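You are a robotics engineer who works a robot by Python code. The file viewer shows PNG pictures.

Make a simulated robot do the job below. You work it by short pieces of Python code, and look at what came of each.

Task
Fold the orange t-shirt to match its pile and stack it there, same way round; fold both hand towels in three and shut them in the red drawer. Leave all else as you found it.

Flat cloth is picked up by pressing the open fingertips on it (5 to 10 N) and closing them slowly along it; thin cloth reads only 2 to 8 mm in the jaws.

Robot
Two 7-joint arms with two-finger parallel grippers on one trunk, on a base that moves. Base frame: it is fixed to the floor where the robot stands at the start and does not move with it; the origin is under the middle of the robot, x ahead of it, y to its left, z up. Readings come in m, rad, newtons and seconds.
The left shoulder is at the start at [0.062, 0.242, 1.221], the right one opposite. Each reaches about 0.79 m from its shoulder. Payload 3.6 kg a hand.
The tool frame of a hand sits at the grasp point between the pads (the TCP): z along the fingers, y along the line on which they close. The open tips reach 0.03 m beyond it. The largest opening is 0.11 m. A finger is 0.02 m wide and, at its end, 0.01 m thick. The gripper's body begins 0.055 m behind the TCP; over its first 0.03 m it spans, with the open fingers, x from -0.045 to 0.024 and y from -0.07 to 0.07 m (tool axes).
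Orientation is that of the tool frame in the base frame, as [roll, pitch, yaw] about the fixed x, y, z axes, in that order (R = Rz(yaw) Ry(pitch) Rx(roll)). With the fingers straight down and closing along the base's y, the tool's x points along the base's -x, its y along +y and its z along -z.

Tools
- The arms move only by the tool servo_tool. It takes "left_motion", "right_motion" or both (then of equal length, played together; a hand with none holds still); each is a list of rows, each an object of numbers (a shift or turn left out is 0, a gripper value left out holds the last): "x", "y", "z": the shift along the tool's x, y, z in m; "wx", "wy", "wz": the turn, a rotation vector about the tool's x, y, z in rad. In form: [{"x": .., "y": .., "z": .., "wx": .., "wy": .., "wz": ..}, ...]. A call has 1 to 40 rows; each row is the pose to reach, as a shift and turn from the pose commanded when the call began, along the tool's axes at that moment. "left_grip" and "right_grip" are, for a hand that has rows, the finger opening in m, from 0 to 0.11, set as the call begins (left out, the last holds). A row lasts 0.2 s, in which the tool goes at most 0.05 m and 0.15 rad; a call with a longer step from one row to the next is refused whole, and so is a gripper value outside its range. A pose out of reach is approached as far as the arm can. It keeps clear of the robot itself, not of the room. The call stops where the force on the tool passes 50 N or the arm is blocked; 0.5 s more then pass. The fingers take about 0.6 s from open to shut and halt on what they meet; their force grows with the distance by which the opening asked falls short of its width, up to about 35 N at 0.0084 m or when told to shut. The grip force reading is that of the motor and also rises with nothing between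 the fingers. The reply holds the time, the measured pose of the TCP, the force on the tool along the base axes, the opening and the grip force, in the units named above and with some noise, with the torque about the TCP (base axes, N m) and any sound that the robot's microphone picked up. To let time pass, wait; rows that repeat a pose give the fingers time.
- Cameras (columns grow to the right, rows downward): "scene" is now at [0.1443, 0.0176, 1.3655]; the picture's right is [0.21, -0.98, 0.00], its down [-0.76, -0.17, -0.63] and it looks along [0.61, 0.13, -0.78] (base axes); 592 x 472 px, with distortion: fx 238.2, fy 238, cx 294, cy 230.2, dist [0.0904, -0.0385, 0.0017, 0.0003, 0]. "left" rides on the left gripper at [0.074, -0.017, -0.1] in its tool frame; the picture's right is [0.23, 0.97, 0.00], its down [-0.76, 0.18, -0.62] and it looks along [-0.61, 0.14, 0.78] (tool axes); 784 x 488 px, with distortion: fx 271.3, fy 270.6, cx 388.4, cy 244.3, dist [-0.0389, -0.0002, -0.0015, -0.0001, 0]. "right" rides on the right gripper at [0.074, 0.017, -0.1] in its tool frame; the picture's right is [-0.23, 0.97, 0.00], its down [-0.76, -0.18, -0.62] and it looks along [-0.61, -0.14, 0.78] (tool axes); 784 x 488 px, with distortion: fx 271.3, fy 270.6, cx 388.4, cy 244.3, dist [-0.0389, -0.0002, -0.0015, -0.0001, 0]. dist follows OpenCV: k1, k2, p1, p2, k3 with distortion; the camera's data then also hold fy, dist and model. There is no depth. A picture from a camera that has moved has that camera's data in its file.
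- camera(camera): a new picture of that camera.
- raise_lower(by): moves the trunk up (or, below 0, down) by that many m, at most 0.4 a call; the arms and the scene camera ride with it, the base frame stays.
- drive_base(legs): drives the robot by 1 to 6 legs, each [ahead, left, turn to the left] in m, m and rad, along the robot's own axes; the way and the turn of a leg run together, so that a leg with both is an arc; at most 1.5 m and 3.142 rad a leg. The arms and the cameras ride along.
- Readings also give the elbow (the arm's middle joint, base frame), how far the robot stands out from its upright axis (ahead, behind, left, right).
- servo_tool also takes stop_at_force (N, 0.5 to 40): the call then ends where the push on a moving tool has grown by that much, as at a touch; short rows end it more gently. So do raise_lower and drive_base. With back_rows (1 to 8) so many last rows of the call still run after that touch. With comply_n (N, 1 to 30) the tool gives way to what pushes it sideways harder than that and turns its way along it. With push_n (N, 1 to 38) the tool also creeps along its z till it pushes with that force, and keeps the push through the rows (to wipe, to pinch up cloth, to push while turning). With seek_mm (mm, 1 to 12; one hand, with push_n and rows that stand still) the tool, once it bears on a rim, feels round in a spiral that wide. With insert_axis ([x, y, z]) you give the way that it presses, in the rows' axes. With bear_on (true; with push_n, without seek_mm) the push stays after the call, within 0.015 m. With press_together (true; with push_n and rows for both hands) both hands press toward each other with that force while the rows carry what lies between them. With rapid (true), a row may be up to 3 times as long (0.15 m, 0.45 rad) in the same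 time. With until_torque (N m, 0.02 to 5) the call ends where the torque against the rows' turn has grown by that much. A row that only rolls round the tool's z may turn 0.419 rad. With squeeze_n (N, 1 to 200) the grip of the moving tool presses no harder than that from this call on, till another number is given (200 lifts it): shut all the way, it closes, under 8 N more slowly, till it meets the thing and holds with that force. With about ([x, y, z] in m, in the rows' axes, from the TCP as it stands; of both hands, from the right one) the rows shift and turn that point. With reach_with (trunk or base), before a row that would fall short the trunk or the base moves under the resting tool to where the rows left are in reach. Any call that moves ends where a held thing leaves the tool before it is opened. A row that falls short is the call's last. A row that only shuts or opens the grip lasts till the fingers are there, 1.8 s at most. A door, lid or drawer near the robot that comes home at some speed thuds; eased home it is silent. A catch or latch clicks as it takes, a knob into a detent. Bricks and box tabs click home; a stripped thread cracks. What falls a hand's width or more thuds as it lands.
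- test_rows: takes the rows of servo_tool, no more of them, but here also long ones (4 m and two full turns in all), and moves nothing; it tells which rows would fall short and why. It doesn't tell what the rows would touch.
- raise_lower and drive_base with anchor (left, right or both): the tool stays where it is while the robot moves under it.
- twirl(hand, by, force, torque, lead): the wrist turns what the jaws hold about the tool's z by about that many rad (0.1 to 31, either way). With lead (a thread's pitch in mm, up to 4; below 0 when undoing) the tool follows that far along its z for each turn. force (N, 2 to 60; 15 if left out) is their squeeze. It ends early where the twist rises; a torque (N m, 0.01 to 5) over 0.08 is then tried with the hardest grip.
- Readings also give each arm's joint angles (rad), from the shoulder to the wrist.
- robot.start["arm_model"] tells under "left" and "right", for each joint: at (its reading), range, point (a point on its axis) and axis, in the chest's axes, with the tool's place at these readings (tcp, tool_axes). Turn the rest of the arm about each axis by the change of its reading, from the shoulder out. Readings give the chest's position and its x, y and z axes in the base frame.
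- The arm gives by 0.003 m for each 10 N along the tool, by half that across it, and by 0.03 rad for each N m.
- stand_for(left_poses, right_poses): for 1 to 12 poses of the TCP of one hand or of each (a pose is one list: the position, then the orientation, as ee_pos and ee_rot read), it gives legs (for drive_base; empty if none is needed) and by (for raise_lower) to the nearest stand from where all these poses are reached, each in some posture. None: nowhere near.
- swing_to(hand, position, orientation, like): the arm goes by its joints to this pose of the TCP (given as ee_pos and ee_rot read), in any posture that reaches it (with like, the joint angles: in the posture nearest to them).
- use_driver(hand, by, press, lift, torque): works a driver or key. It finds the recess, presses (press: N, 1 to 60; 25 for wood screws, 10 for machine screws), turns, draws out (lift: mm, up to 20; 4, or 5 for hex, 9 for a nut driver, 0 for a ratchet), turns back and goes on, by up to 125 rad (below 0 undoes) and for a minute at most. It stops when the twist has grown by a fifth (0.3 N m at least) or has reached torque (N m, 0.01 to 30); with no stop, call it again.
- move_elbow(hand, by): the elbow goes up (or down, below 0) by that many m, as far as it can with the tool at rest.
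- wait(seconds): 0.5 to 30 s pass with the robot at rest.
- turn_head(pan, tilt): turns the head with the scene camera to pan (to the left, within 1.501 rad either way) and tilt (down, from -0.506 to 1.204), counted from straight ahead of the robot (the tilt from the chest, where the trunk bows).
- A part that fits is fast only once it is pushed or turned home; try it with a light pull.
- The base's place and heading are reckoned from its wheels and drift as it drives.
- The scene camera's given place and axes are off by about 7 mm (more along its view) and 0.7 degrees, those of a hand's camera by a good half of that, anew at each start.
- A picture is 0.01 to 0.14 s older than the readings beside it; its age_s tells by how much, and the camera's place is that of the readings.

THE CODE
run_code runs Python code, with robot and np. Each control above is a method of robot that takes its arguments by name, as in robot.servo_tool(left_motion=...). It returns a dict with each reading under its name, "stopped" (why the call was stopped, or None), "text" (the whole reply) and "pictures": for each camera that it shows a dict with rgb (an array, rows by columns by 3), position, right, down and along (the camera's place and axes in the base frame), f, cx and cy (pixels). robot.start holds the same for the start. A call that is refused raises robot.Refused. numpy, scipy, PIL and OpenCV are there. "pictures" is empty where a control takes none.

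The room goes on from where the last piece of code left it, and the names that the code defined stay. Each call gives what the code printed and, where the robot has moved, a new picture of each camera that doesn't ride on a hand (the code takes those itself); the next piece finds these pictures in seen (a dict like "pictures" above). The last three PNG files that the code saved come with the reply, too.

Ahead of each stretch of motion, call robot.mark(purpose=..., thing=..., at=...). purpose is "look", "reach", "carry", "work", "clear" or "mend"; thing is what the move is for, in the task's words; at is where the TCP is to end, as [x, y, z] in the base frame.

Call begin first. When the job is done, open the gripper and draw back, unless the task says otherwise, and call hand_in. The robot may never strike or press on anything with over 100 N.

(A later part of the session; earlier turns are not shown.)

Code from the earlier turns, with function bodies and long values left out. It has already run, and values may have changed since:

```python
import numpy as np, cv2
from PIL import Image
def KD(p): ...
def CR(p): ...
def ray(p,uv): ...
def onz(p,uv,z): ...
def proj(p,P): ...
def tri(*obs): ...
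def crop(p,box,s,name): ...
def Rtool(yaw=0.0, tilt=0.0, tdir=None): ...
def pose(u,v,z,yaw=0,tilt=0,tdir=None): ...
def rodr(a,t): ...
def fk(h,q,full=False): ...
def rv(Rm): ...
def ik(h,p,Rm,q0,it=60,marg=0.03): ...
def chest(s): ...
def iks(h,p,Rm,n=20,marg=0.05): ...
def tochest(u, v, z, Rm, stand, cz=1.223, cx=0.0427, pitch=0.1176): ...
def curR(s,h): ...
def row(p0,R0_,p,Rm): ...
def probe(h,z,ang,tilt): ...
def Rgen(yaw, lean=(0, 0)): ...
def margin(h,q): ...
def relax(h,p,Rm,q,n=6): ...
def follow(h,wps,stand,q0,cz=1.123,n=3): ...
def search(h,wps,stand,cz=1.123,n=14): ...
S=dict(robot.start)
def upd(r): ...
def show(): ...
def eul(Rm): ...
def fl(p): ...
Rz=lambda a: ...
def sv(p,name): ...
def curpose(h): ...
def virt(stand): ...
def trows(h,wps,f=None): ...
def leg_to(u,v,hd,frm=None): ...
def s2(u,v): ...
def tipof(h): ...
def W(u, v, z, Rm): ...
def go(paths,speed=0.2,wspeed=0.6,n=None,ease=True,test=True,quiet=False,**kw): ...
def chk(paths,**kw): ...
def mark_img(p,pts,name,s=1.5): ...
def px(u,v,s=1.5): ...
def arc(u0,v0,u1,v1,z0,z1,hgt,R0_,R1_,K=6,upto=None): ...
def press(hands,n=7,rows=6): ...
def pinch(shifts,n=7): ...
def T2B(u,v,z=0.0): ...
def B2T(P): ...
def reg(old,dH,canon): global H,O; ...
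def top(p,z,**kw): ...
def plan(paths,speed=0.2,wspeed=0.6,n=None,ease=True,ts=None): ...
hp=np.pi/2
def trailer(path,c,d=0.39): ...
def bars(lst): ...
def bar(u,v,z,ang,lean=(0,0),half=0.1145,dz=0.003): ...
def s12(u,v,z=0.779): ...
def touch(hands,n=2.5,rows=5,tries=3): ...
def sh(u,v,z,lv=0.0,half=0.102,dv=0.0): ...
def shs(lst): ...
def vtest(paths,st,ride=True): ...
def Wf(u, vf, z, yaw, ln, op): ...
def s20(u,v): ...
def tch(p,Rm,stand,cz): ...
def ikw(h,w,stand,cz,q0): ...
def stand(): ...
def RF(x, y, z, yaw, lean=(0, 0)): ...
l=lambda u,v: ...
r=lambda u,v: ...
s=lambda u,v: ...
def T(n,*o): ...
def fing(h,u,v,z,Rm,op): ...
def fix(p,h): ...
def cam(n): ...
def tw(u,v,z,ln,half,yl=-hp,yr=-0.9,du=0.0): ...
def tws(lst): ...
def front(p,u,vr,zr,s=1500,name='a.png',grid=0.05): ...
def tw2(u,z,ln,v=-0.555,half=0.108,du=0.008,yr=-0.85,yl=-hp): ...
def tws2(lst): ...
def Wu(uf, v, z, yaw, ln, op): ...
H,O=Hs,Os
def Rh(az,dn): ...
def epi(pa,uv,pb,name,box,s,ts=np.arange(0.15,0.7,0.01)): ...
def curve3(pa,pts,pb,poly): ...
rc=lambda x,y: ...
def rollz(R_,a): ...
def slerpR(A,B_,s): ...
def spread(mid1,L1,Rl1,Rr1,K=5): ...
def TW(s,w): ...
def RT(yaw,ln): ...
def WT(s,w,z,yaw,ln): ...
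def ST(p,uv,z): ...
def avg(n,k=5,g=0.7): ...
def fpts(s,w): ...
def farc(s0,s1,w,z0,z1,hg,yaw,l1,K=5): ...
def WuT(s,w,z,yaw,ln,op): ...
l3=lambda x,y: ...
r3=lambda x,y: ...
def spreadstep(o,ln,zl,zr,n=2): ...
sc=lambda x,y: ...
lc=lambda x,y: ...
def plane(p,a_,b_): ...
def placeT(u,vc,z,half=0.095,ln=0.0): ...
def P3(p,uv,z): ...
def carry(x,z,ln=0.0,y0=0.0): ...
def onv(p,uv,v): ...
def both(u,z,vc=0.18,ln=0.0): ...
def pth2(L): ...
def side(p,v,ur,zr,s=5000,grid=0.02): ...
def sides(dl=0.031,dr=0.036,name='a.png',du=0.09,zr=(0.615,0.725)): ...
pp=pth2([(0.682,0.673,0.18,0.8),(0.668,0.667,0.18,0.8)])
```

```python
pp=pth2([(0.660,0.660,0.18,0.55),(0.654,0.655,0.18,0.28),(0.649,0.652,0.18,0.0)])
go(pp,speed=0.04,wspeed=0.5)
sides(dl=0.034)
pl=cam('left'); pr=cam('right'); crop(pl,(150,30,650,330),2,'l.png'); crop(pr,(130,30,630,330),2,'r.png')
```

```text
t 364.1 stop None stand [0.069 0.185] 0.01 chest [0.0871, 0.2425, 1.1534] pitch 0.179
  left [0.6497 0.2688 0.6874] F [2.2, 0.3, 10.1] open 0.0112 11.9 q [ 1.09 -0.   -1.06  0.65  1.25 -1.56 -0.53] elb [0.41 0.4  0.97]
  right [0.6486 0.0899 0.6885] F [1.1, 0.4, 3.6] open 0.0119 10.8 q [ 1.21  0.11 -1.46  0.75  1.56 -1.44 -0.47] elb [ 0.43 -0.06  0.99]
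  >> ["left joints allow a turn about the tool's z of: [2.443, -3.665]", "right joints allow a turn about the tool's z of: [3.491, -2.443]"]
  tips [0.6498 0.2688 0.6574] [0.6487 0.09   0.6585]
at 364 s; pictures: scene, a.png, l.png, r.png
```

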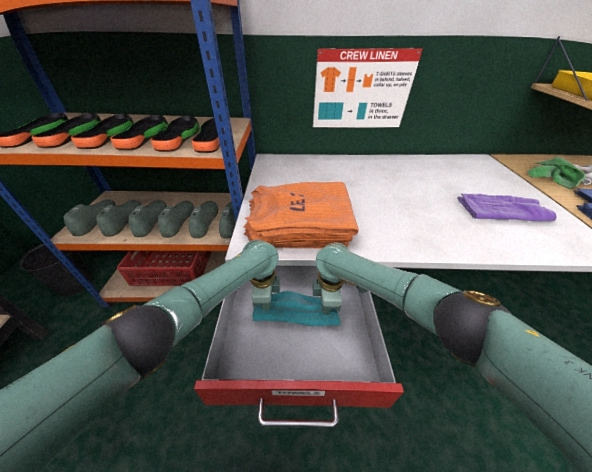

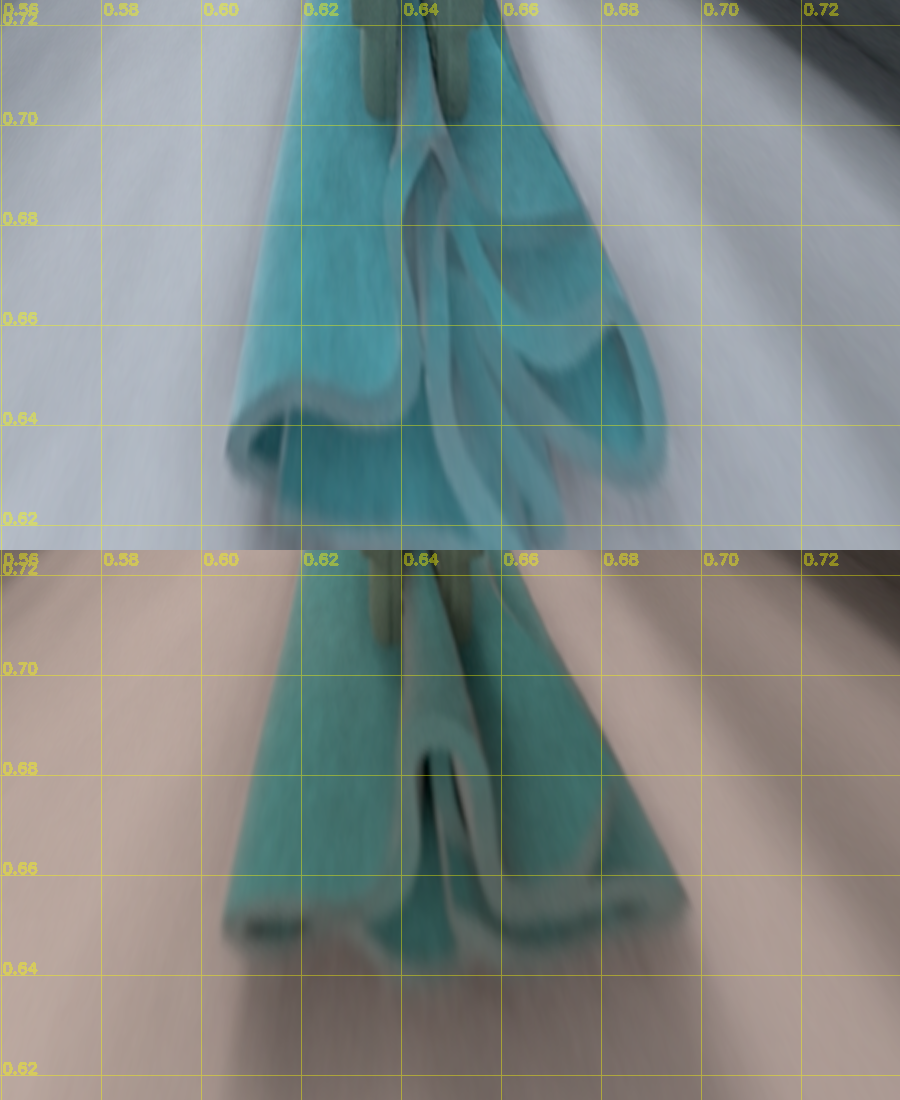

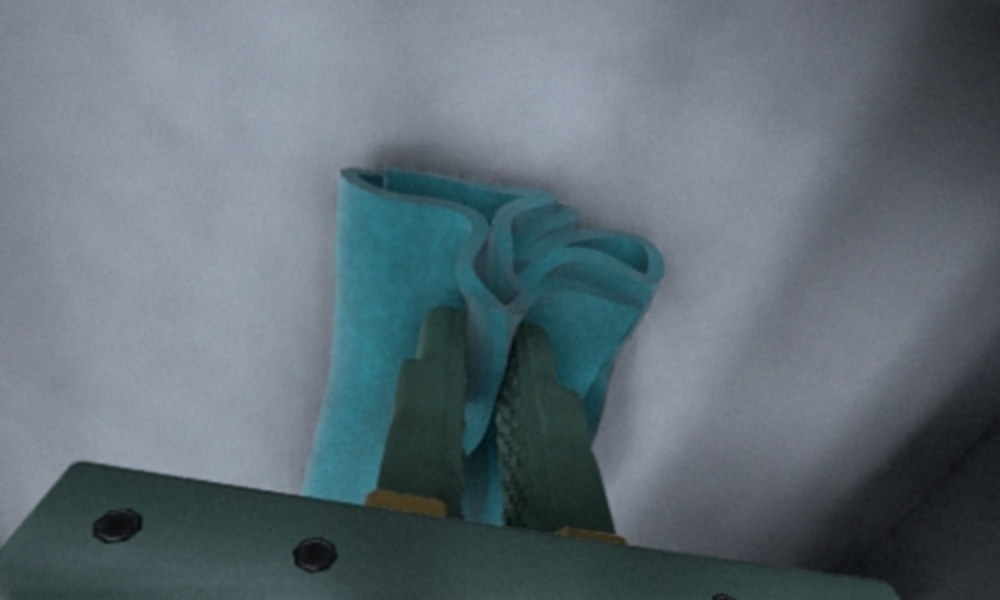

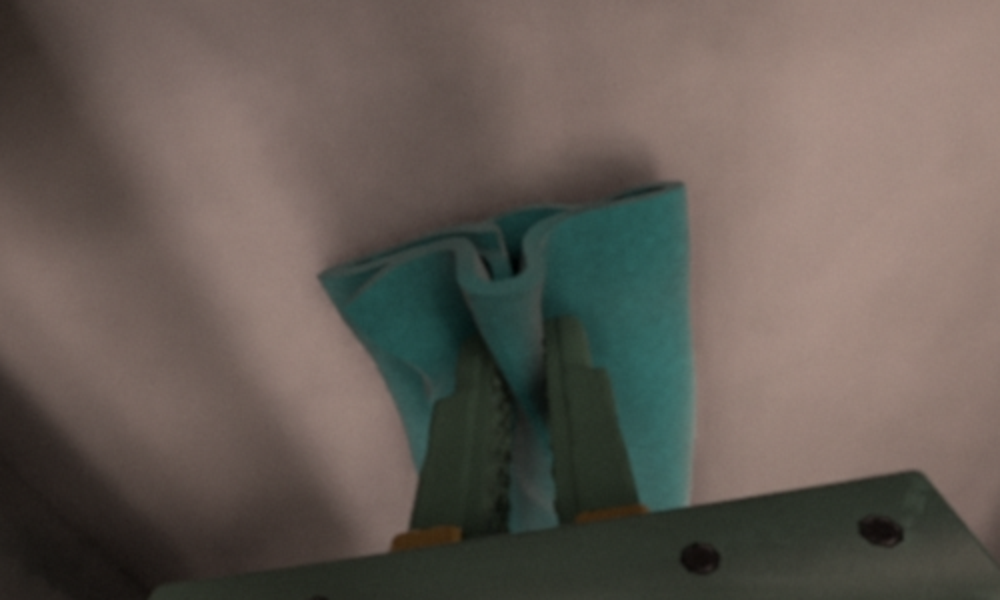

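```python
robot.mark(purpose='work',thing='teal hand towel',at=fl(S['left_ee_pos']))
upd(robot.servo_tool(left_motion=[{'z':-0.003}]*3,right_motion=[{'z':0}]*3,left_grip=0.04,right_grip=0.04,push_n=3)); show(); print(tipof('left'),tipof('right'))
sides(dl=0.036)
pl=cam('left'); pr=cam('right'); crop(pl,(150,30,650,330),2,'l.png'); crop(pr,(130,30,630,330),2,'r.png')
```

```text
t 365.2 stop None stand [0.069 0.185] 0.01 chest [0.0875, 0.2426, 1.1533] pitch 0.18
  left [0.6487 0.2694 0.6889] F [-0.3, -0.8, 3.9] open 0.04 0.0 q [ 1.09 -0.   -1.06  0.66  1.25 -1.58 -0.52] elb [0.41 0.4  0.97]
  right [0.6487 0.0893 0.6877] F [-0.2, 0.5, 1.0] open 0.0398 0.1 q [ 1.21  0.11 -1.46  0.75  1.56 -1.43 -0.47] elb [ 0.43 -0.06  0.99]
  >> ["left joints allow a turn about the tool's z of: [2.443, -3.665]", "right joints allow a turn about the tool's z of: [3.491, -2.443]"]
[0.6485 0.2695 0.6589] [0.6488 0.0893 0.6577]
at 365 s; pictures: scene, a.png, l.png, r.png
```

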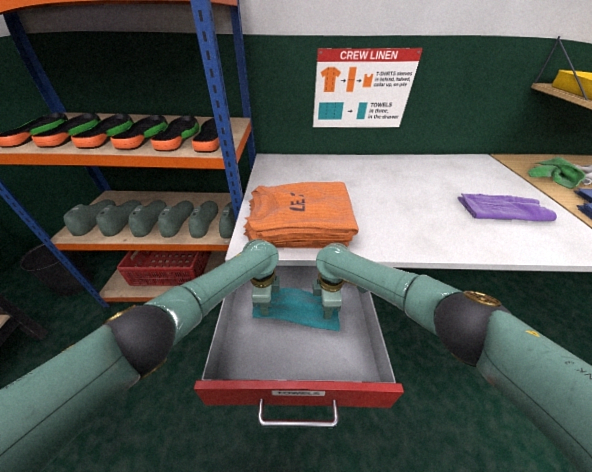

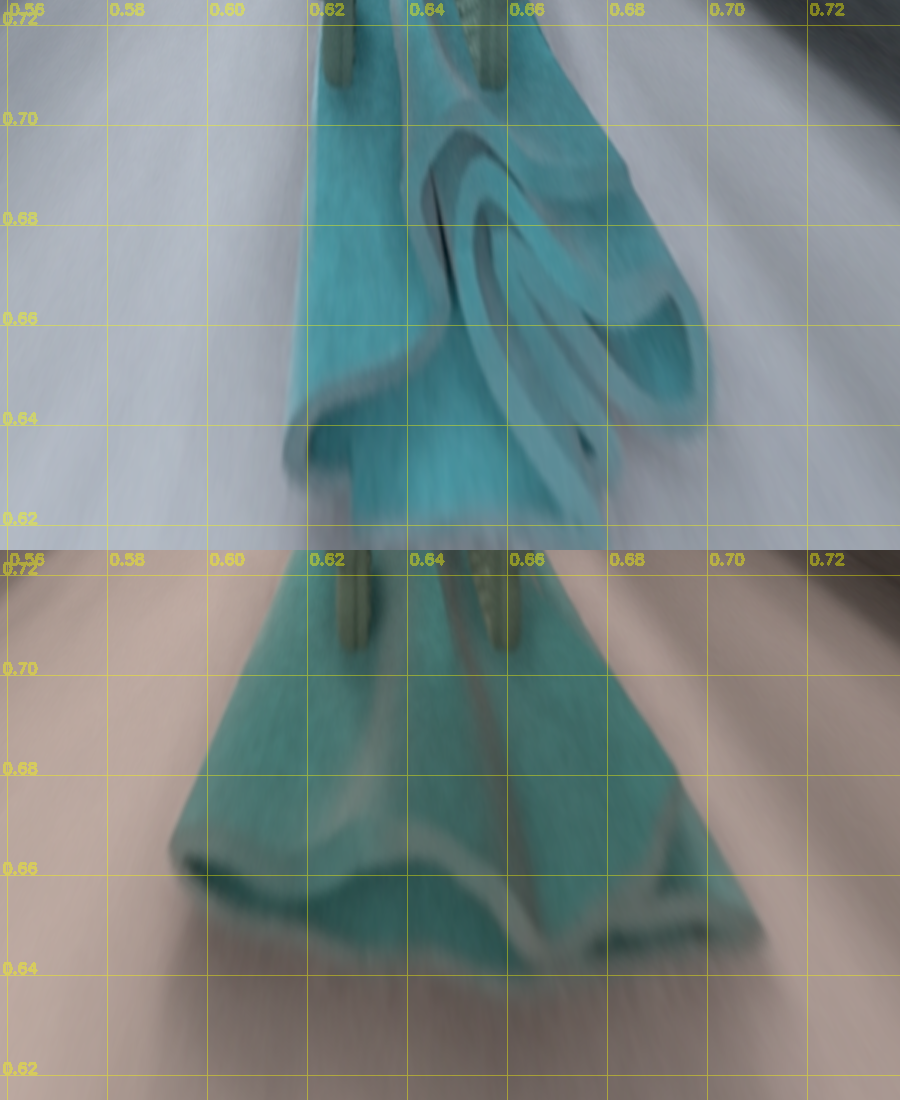

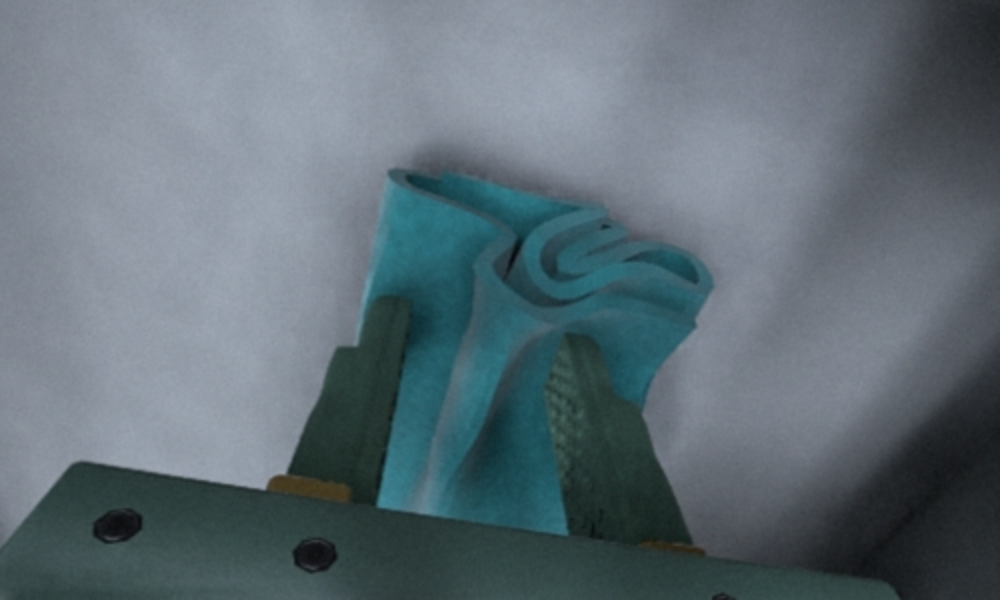

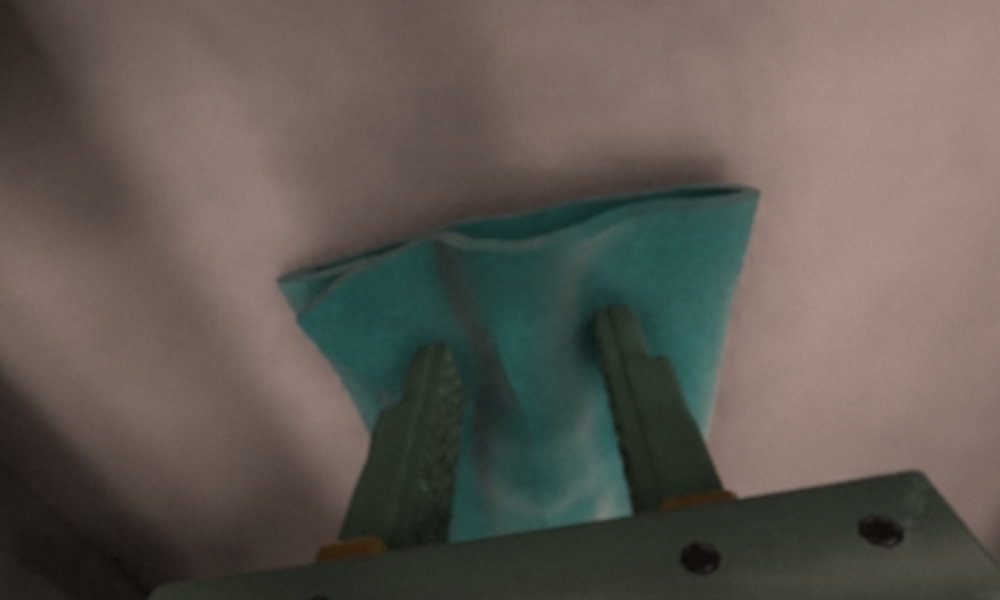

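```python
robot.mark(purpose='mend',thing='teal hand towel',at=fl(T2B(0.634,0.27,0.675)))
upd(robot.servo_tool(right_motion=[{'z':0.002},{'z':0.004},{'z':0.004}],right_grip=0.07,left_motion=[{'z':-0.008},{'z':-0.02},{'z':-0.028}])); show(); print(tipof('left'),tipof('right'))
sides(dl=0.038)
pl=cam('left'); pr=cam('right'); crop(pl,(150,30,650,330),2,'l.png'); crop(pr,(130,30,630,330),2,'r.png')
```

```text
t 366.3 stop None stand [0.069 0.185] 0.01 chest [0.0876, 0.2427, 1.1534] pitch 0.18
  left [0.6481 0.2699 0.7147] F [-0.3, -0.1, -0.6] open 0.0403 0.0 q [ 1.09  0.05 -1.04  0.81  1.3  -1.71 -0.42] elb [0.41 0.42 0.97]
  right [0.6489 0.0891 0.6846] F [0.3, -0.1, 4.8] open 0.0695 0.1 q [ 1.2   0.1  -1.46  0.74  1.56 -1.42 -0.48] elb [ 0.43 -0.06  0.99]
  >> ["left joints allow a turn about the tool's z of: [2.618, -3.491]", "right joints allow a turn about the tool's z of: [3.491, -2.443]"]
[0.6479 0.2702 0.6847] [0.649  0.0892 0.6546]
at 366 s; pictures: scene, a.png, l.png, r.png
```

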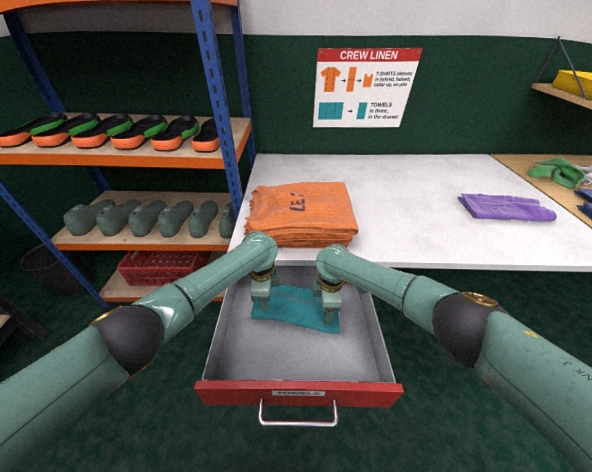

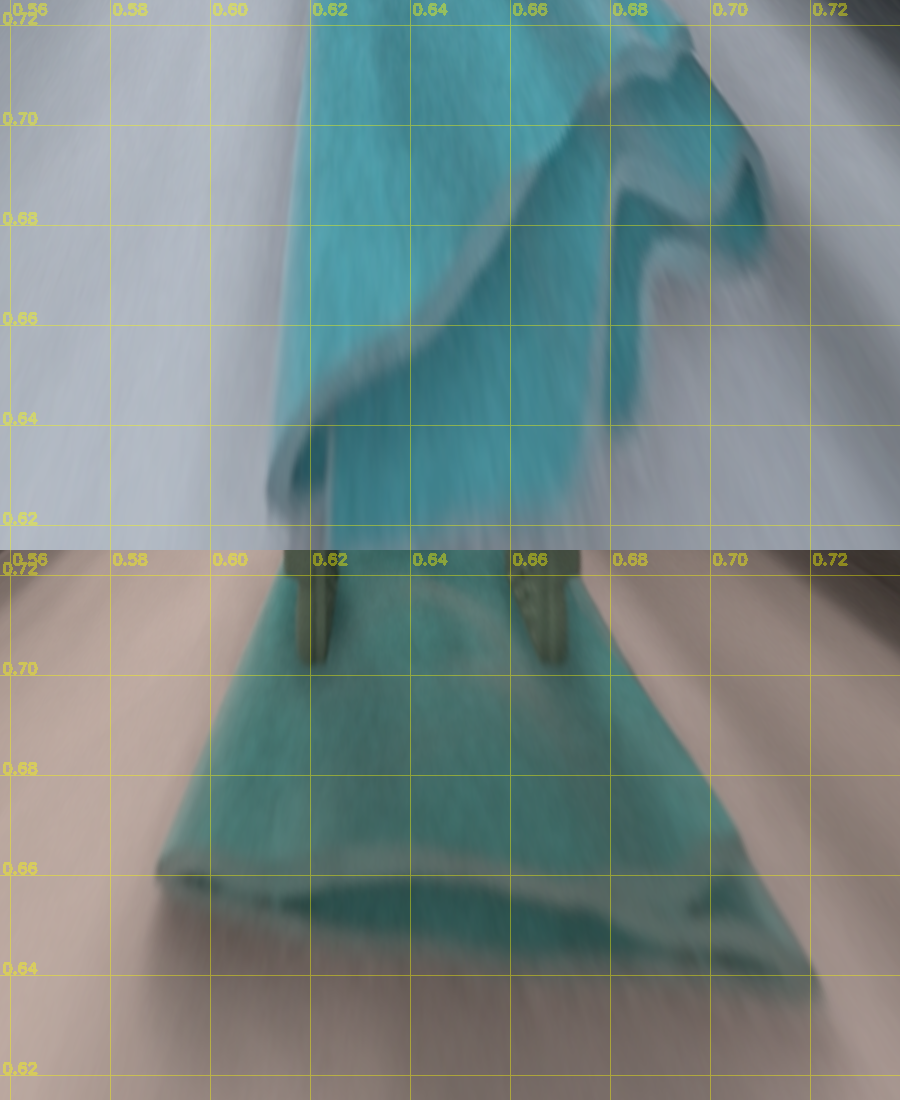

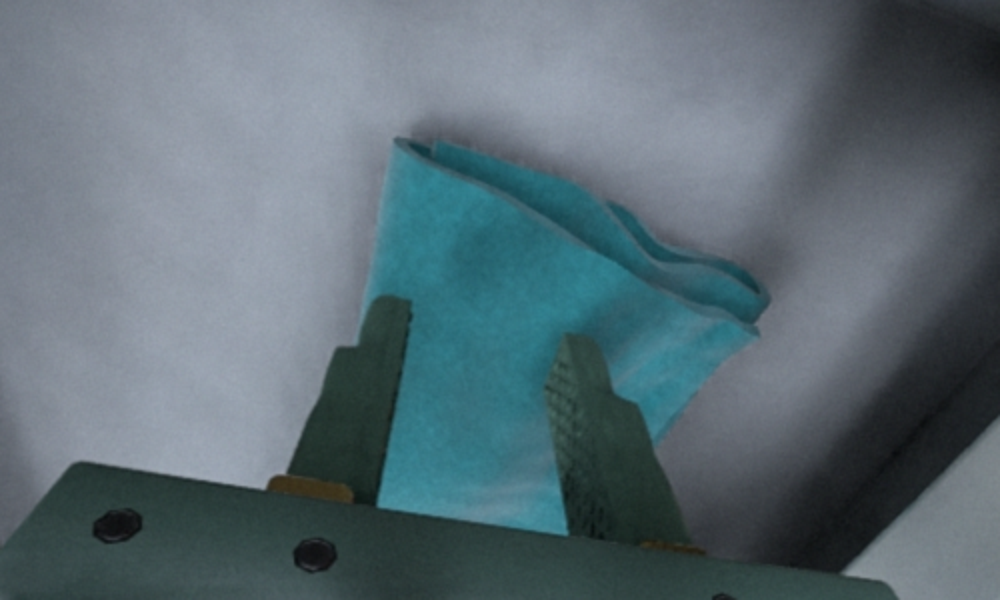

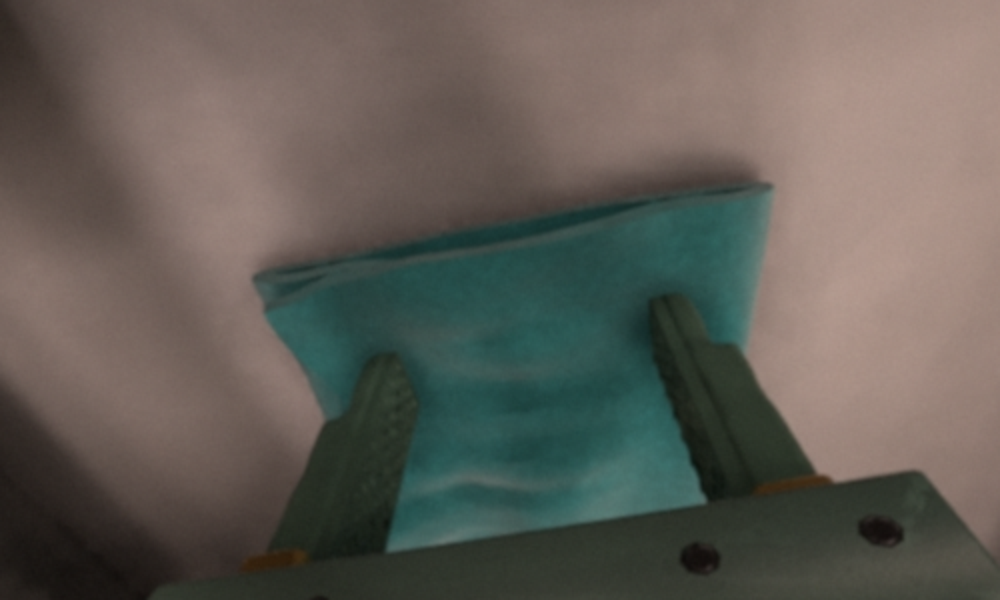

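```python
robot.mark(purpose='work',thing='teal hand towel',at=fl(T2B(0.654,0.272,0.68)))
go({'left':[W(0.654,0.272,0.6495,Rgen(-hp,(0.0,0)))]},speed=0.06,left_grip=0.052)
pl=cam('left'); crop(pl,(150,30,650,330),2,'l0.png')
robot.mark(purpose='clear',thing='teal hand towel',at=fl(T2B(0.59,0.28,0.92)))
go({'left':[W(0.652,0.272,0.69,Rgen(-hp,(0.0,0))),W(0.61,0.28,0.78,Rgen(-hp,(0.05,0)))],'right':[W(0.647,0.089,0.695,Rgen(hp,(0,0))),W(0.61,0.085,0.785,Rgen(hp,(0.05,0)))]},speed=0.15)
ps=avg('scene',g=0.85); pl=cam('left'); pr=cam('right'); crop(pl,(200,30,700,330),3,'l.png'); crop(pr,(100,30,600,330),3,'r.png'); crop(ps,(200,230,400,400),6,'c.png')
```

```text
t 367.5 stop None stand [0.069 0.185] 0.01 chest [0.0874, 0.2426, 1.1534] pitch 0.179
  left [0.6547 0.2718 0.6813] F [0.7, -1.4, 2.3] open 0.0521 0.1 q [ 1.1  -0.04 -1.04  0.56  1.23 -1.51 -0.6 ] elb [0.41 0.39 0.97]
  right [0.6489 0.089  0.6846] F [0.1, 0.3, 4.8] open 0.0695 0.1 q [ 1.2   0.1  -1.46  0.74  1.56 -1.42 -0.48] elb [ 0.43 -0.06  0.99]
  >> ["left joints allow a turn about the tool's z of: [2.443, -3.665]"]
  tips [0.6548 0.2717 0.6513] [0.649  0.0891 0.6546]
t 369.3 stop None stand [0.069 0.185] 0.01 chest [0.0883, 0.2429, 1.1525] pitch 0.181
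  left [0.6086 0.281  0.808 ] F [-0.1, 0.0, -0.3] open 0.0521 0.0 q [ 1.07  0.28 -1.01  1.42  1.56 -2.12  0.04] elb [0.4  0.49 0.97]
  right [0.6087 0.0857 0.8135] F [0.0, 0.2, -0.2] open 0.07 0.1 q [ 1.36  0.4  -1.46  1.45  1.73 -1.77  0.04] elb [ 0.44 -0.15  1.04]
  >> ["left joints allow a turn about the tool's z of: [2.967, -2.967]", "right joints allow a turn about the tool's z of: [2.967, -2.967]"]
  tips [0.6099 0.2809 0.778 ] [0.61   0.0856 0.7835]
at 369 s; pictures: scene, l.png, r.png, c.png
```

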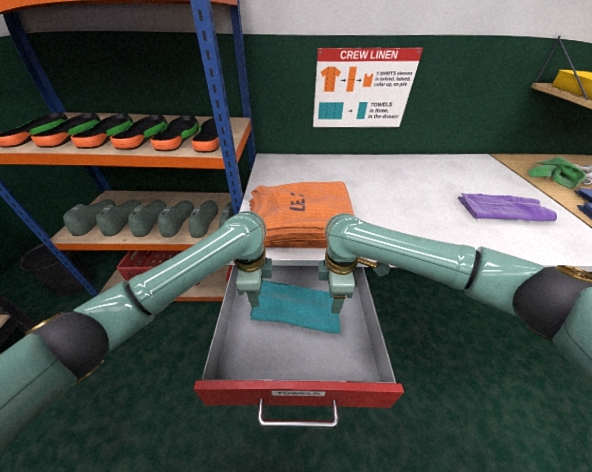

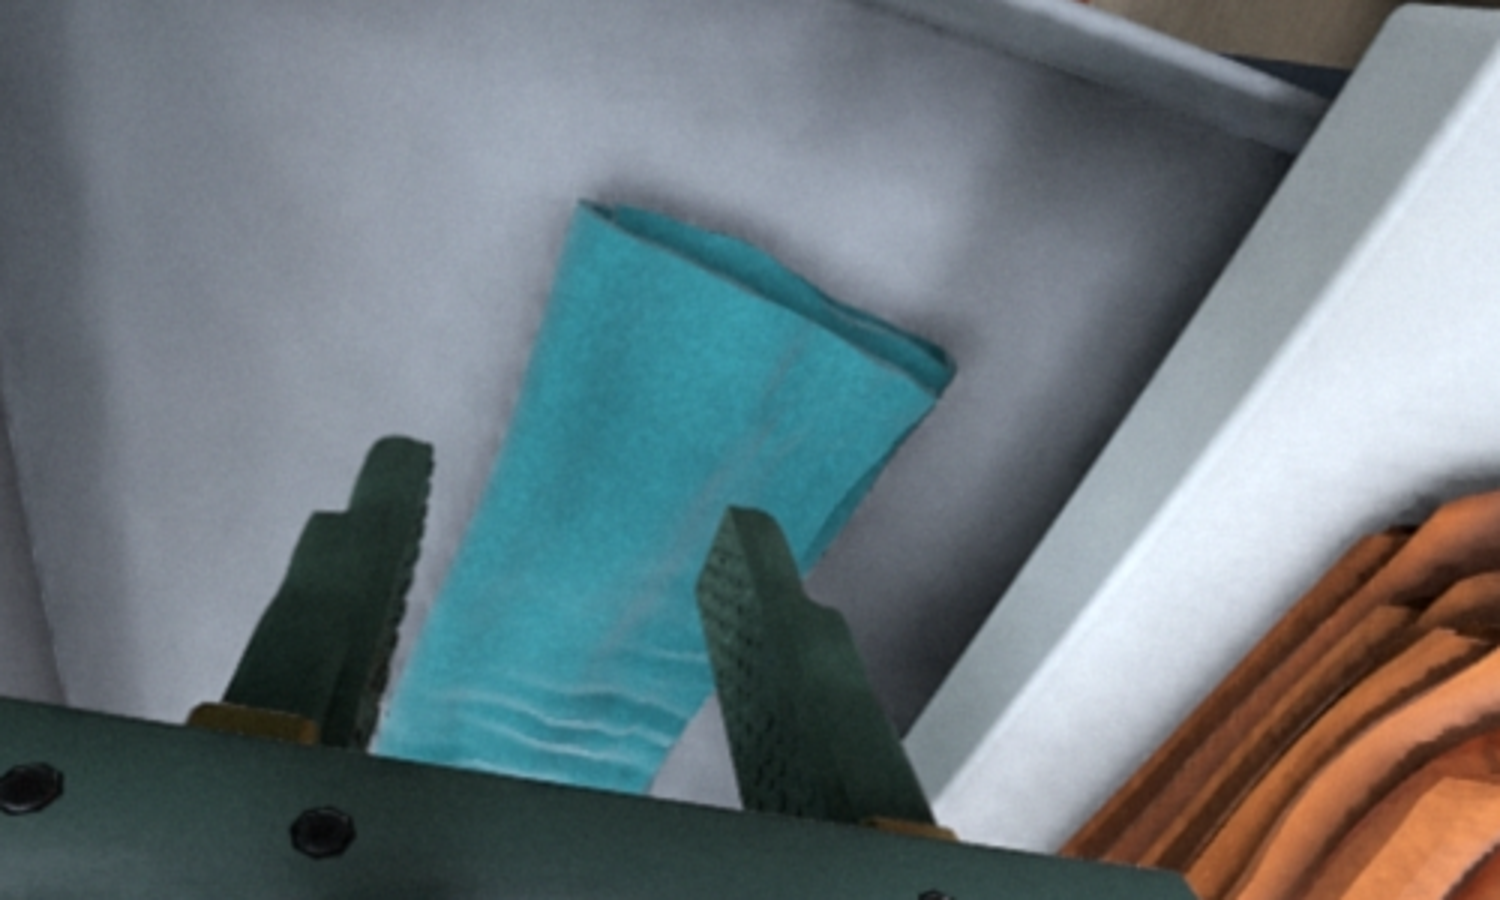

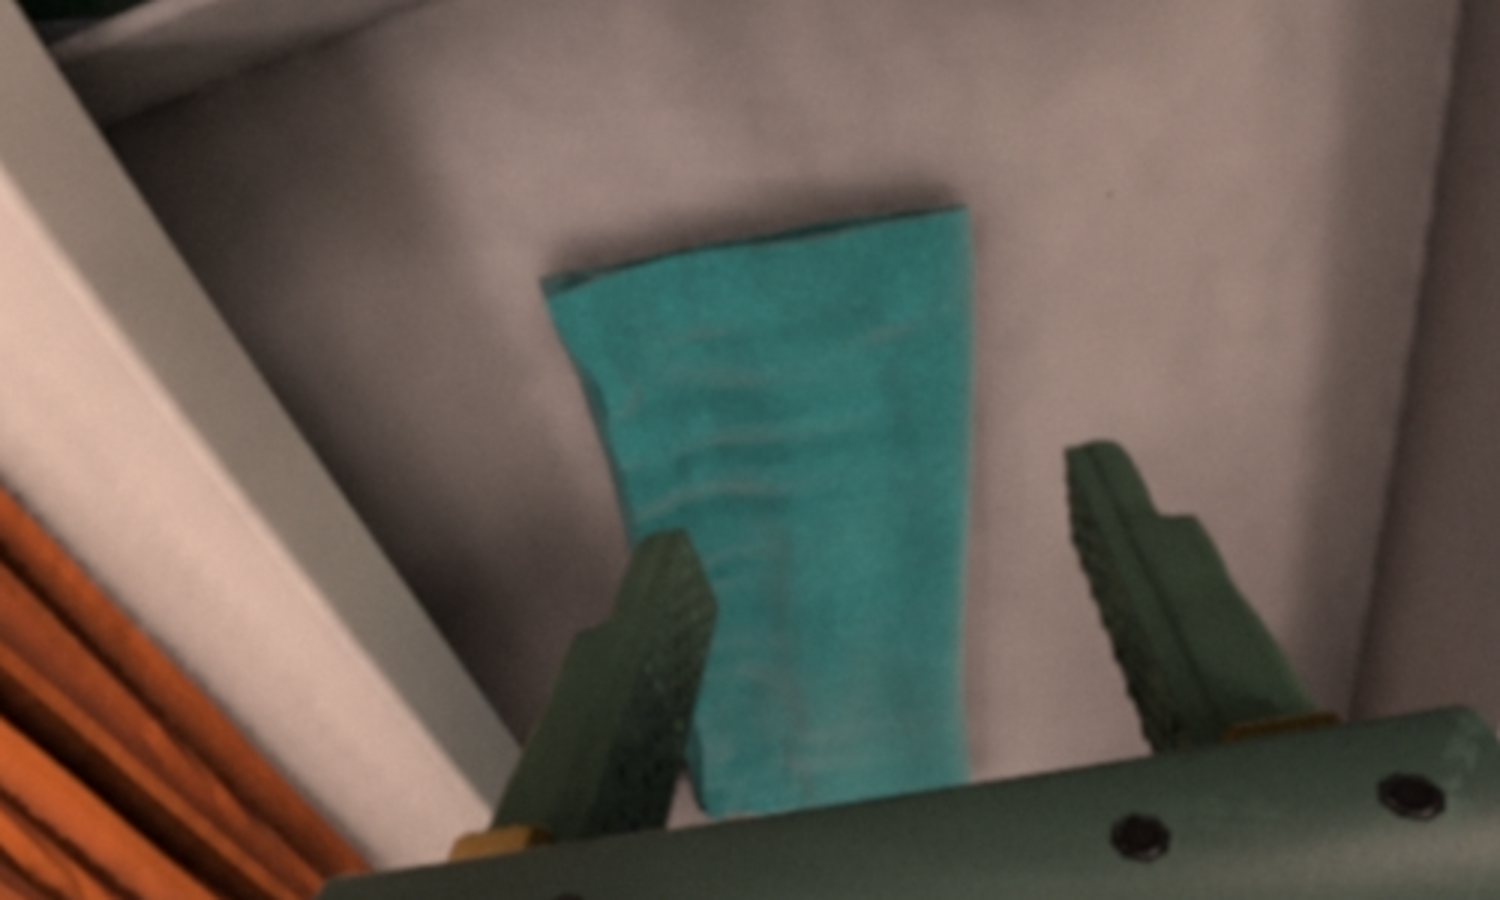

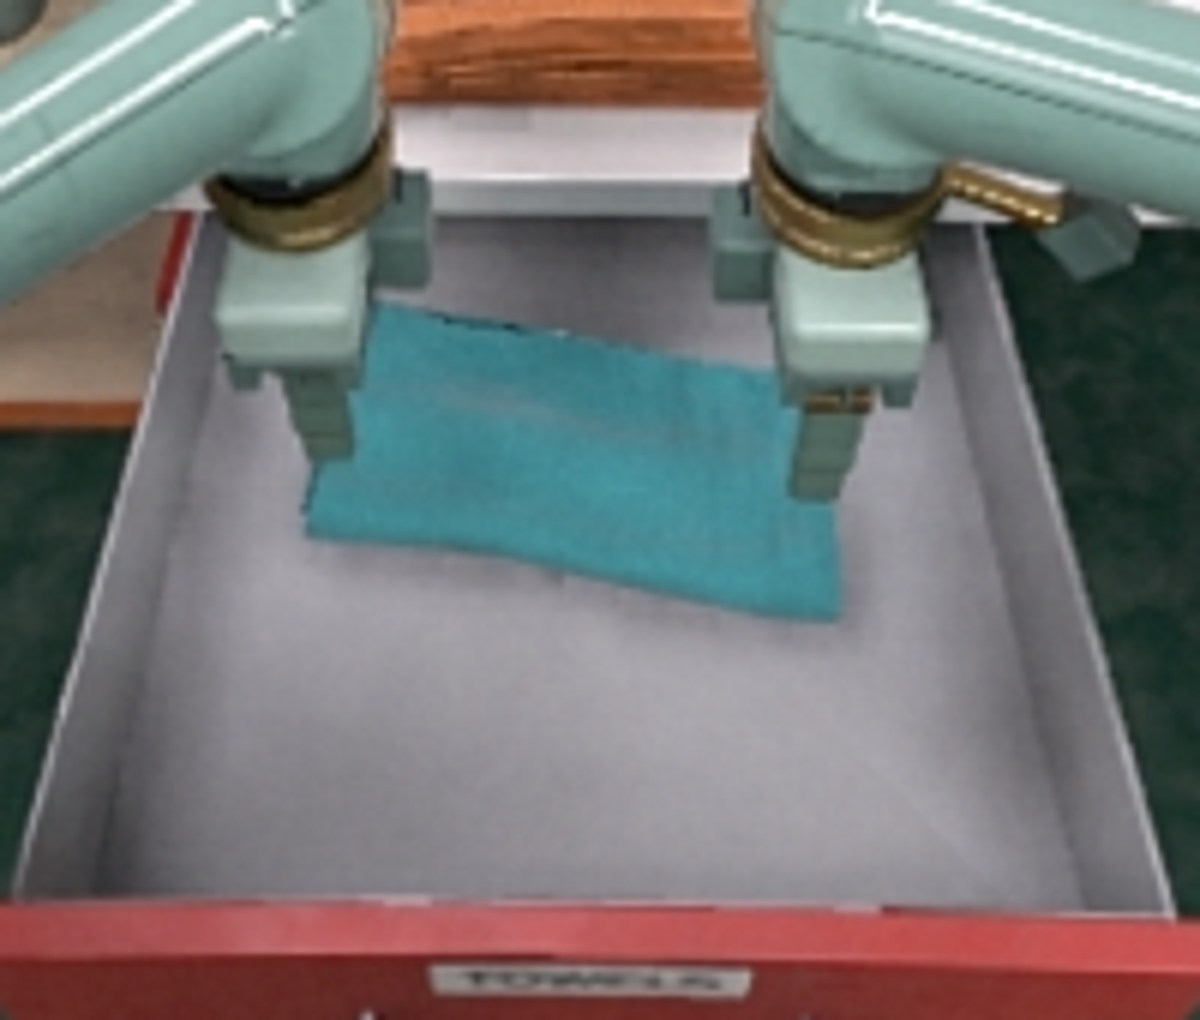

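```python
psT=ps; top(ps,0.652,ur=(0.40,0.82),vr=(-0.05,0.42),s=2000,grid=0.05,name='b.png')
pp={'left':[RF(0.52,0.095,0.88,-hp,(0.03,0))],'right':[RF(0.52,-0.095,0.885,hp,(0.03,0))]}
robot.mark(purpose='reach',thing='purple hand towel',at=fl(T2B(1.02,-0.48,0.81)))
go(pp,speed=0.18,left_grip=0.09,right_grip=0.08,quiet=True)
l1=leg_to(0.10,-0.38,0.0); Pm=T2B(0.10,-0.38)
l2=leg_to(0.48,-0.53,-0.09,frm=(Pm[0],Pm[1],H)); print(l1,l2)
upd(robot.drive_base(legs=[l1,l2])); show(); print(tipof('left'),tipof('right'))
ps=avg('scene',g=0.85); pl=avg('left',3); pr=avg('right',3)
top(ps,0.78,ur=(0.68,1.25),vr=(-0.9,-0.2),s=1500,grid=0.05,name='a.png'); crop(pl,(200,30,600,330),3,'l.png'); crop(pr,(180,30,580,330),3,'r.png')
```

```text
[0.028070443609898306, -0.5654801722482365, -0.009999999999999981] [0.38649346536582047, -0.13279873632861336, -0.09]
t 379.7 stop None stand [ 0.476 -0.546] -0.078 chest [0.6371, -0.3923, 1.1519] pitch 0.181
  left [ 1.0005 -0.4897  0.9104] F [-0.2, -0.4, 0.2] open 0.0902 0.0 q [ 1.3   0.38 -1.1   1.64  2.   -2.36  0.4 ] elb [ 0.86 -0.24  1.03]
  right [ 0.9856 -0.6784  0.9147] F [0.0, 0.2, 0.0] open 0.0799 0.1 q [ 1.59  0.44 -1.48  1.64  2.01 -1.93  0.24] elb [ 0.82 -0.92  1.1 ]
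[ 1.0013 -0.4896  0.8804] [ 0.9866 -0.6785  0.8847]
at 380 s; pictures: scene, a.png, l.png, r.png
```

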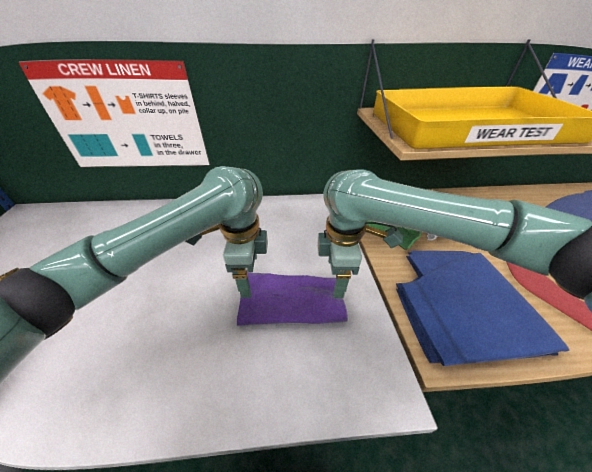

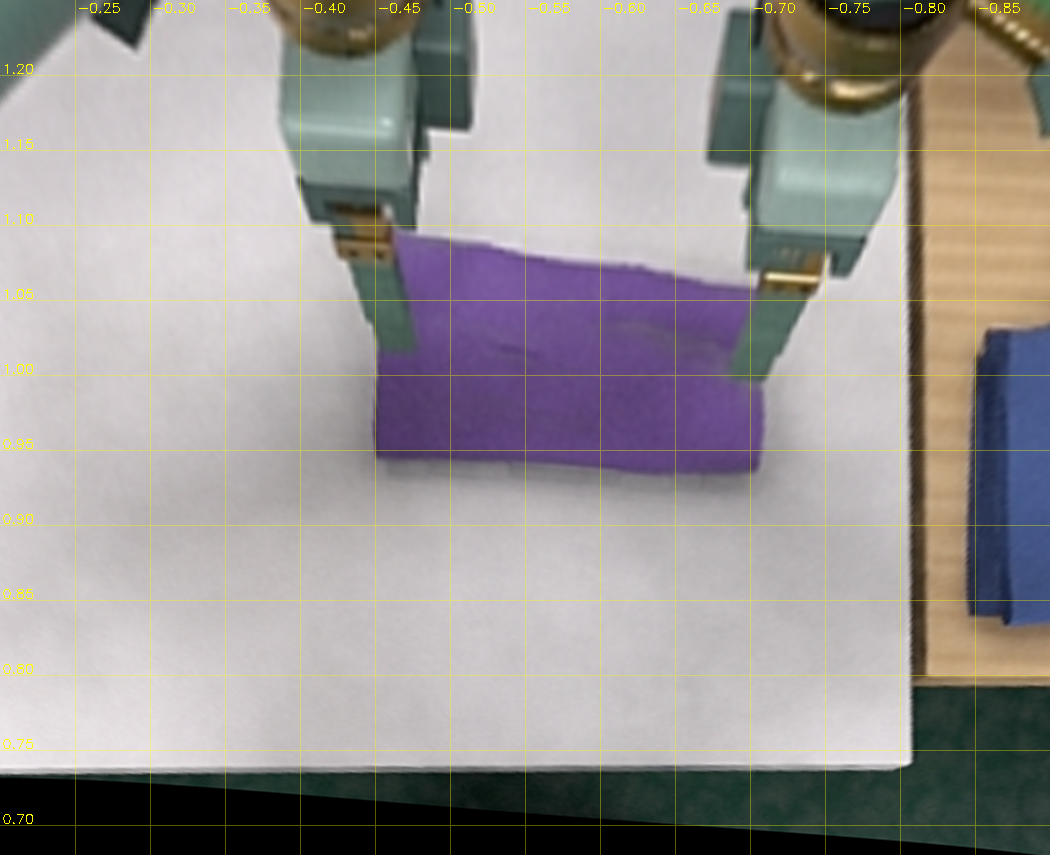

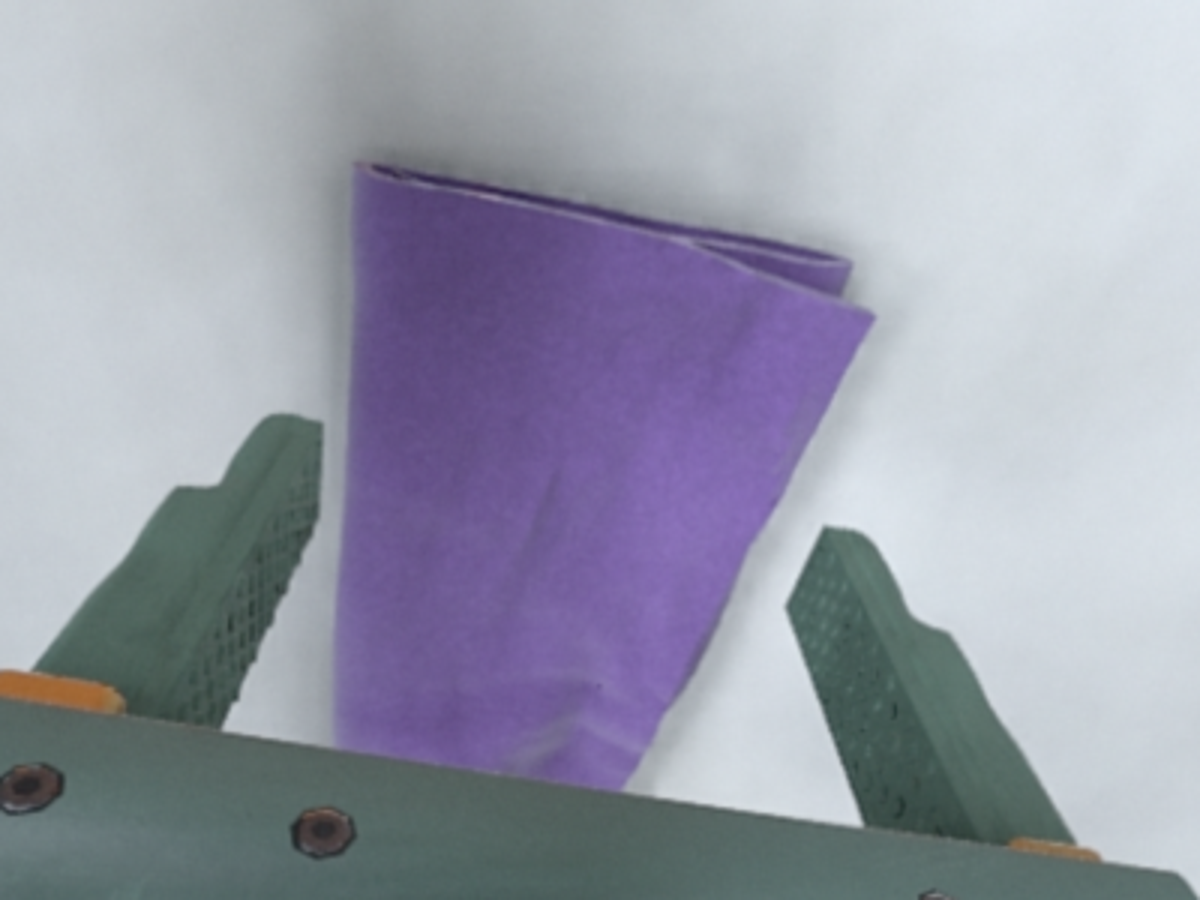

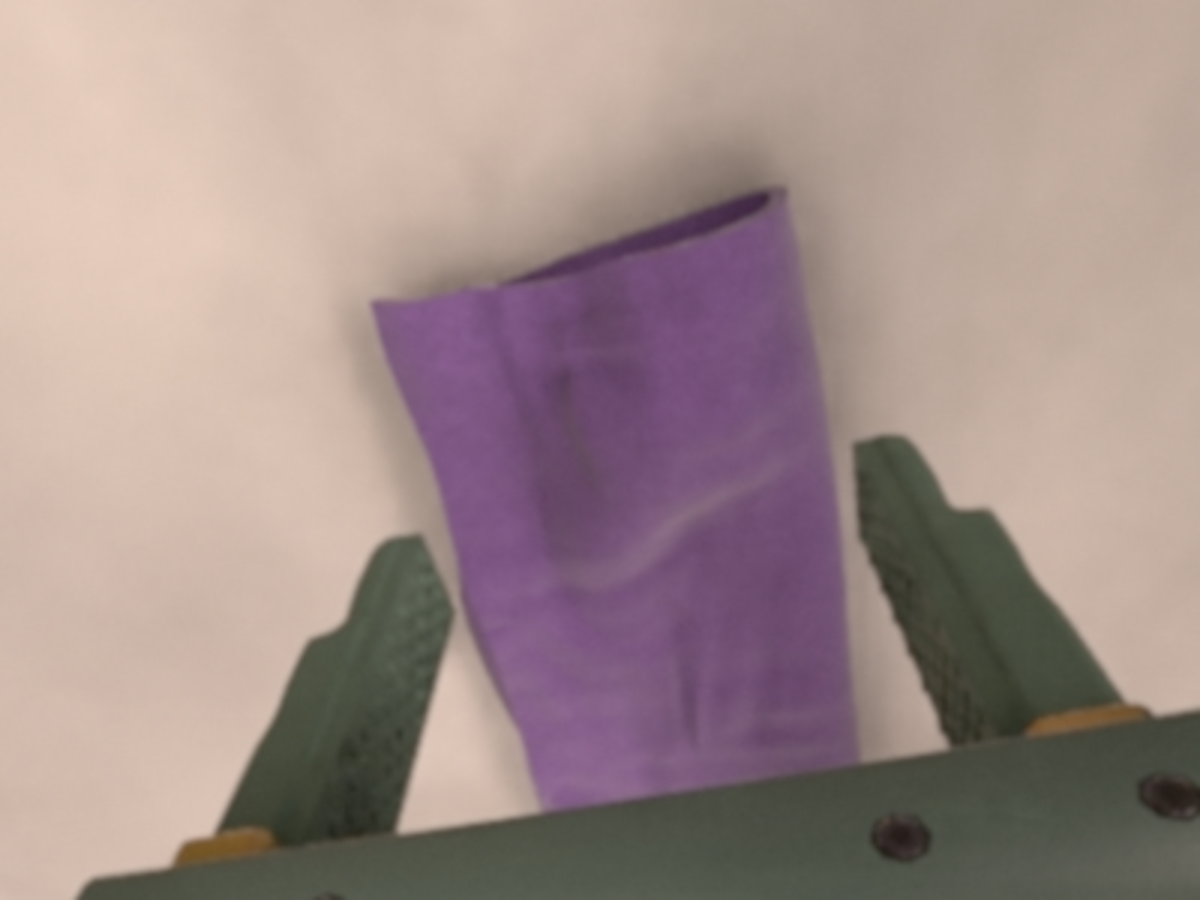

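```python
l3=lambda x,y:(200+x/3,30+y/3); r3=lambda x,y:(180+x/3,30+y/3)
nl,fl_,fl2=P3(pl,l3(355,163),0.777),P3(pl,l3(851,262),0.776),P3(pl,l3(876,316),0.782); nr,fr=P3(pr,r3(787,189),0.787),P3(pr,r3(372,302),0.787)
nr2,fr2=P3(pr,r3(820,370),0.787),P3(pr,r3(432,465),0.787)
print(nl,fl_,fl2,nr,fr,nr2,fr2)
mL,mR=(nl+fl_)/2,(nr+fr)/2; wv=(mR-mL)/np.linalg.norm(mR-mL); LT=np.linalg.norm(mR-mL)
aT=np.arctan2(wv[0],-wv[1]); eT=np.array([np.cos(aT),np.sin(aT)]); wT=wv; oT=mL; print(aT,LT)
for q in (nl,fl_,fl2,nr,fr,nr2,fr2): print(np.round([(q-oT)@eT,(q-oT)@wT],3))
wa,wb=0.036,LT-0.05
pp={'left':[WT(0.003,wa,0.82,-hp,0),WT(0.003,wa,0.786,-hp,0)],'right':[WT(0.0,wb,0.826,hp,0),WT(0.0,wb,0.796,hp,0)]}
go(pp,speed=0.12,left_grip=0.088,right_grip=0.078,quiet=True)
press(['left','right'],n=7)
def bal(h):
    Rm=curpose(h)[1]; t=Rm.T@np.array(S[h+'_torque']); F=Rm.T@np.array(S[h+'_contact_force'])
    y=(t[0]+0.03*F[1])/F[2]; return y*np.sign((Rz(-H)@Rm[:,1])[0])
print('load centre toward far side',bal('left'),bal('right'))
pl=cam('left'); pr=cam('right'); crop(pl,(150,30,650,330),2,'l.png'); crop(pr,(130,30,630,330),2,'r.png')
```

```text
[ 0.9448 -0.4506] [ 1.0769 -0.4551] [ 1.0865 -0.4663] [ 0.9436 -0.71  ] [ 1.0554 -0.7162] [ 0.9435 -0.6628] [ 1.0611 -0.6677]
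-0.043673405735999295 0.2605112303598015
[-0.066  0.001]
[ 0.066 -0.001]
[0.076 0.01 ]
[-0.056  0.26 ]
[0.056 0.261]
[-0.058  0.213]
[0.06  0.212]
t 383.5 stop None stand [ 0.476 -0.546] -0.078 chest [0.6364, -0.3923, 1.1528] pitch 0.18
  left [ 1.0125 -0.4892  0.809 ] F [1.5, 0.9, 6.4] open 0.0869 0.1 q [ 1.07  0.3  -1.02  1.44  1.63 -2.15  0.11] elb [ 0.83 -0.26  0.97]
  right [ 1.0014 -0.6625  0.8142] F [0.6, 0.0, 5.7] open 0.0768 0.1 q [ 1.38  0.32 -1.49  1.4   1.78 -1.77  0.02] elb [ 0.82 -0.89  1.04]
  >> ["left joints allow a turn about the tool's z of: [2.967, -2.793]", "right joints allow a turn about the tool's z of: [3.316, -2.967]"]
  tips [ 1.0126 -0.4893  0.779 ] [ 1.0016 -0.6625  0.7842]
load centre toward far side -0.02985149508612075 0.02813062445691242
at 384 s; pictures: scene, l.png, r.png
```

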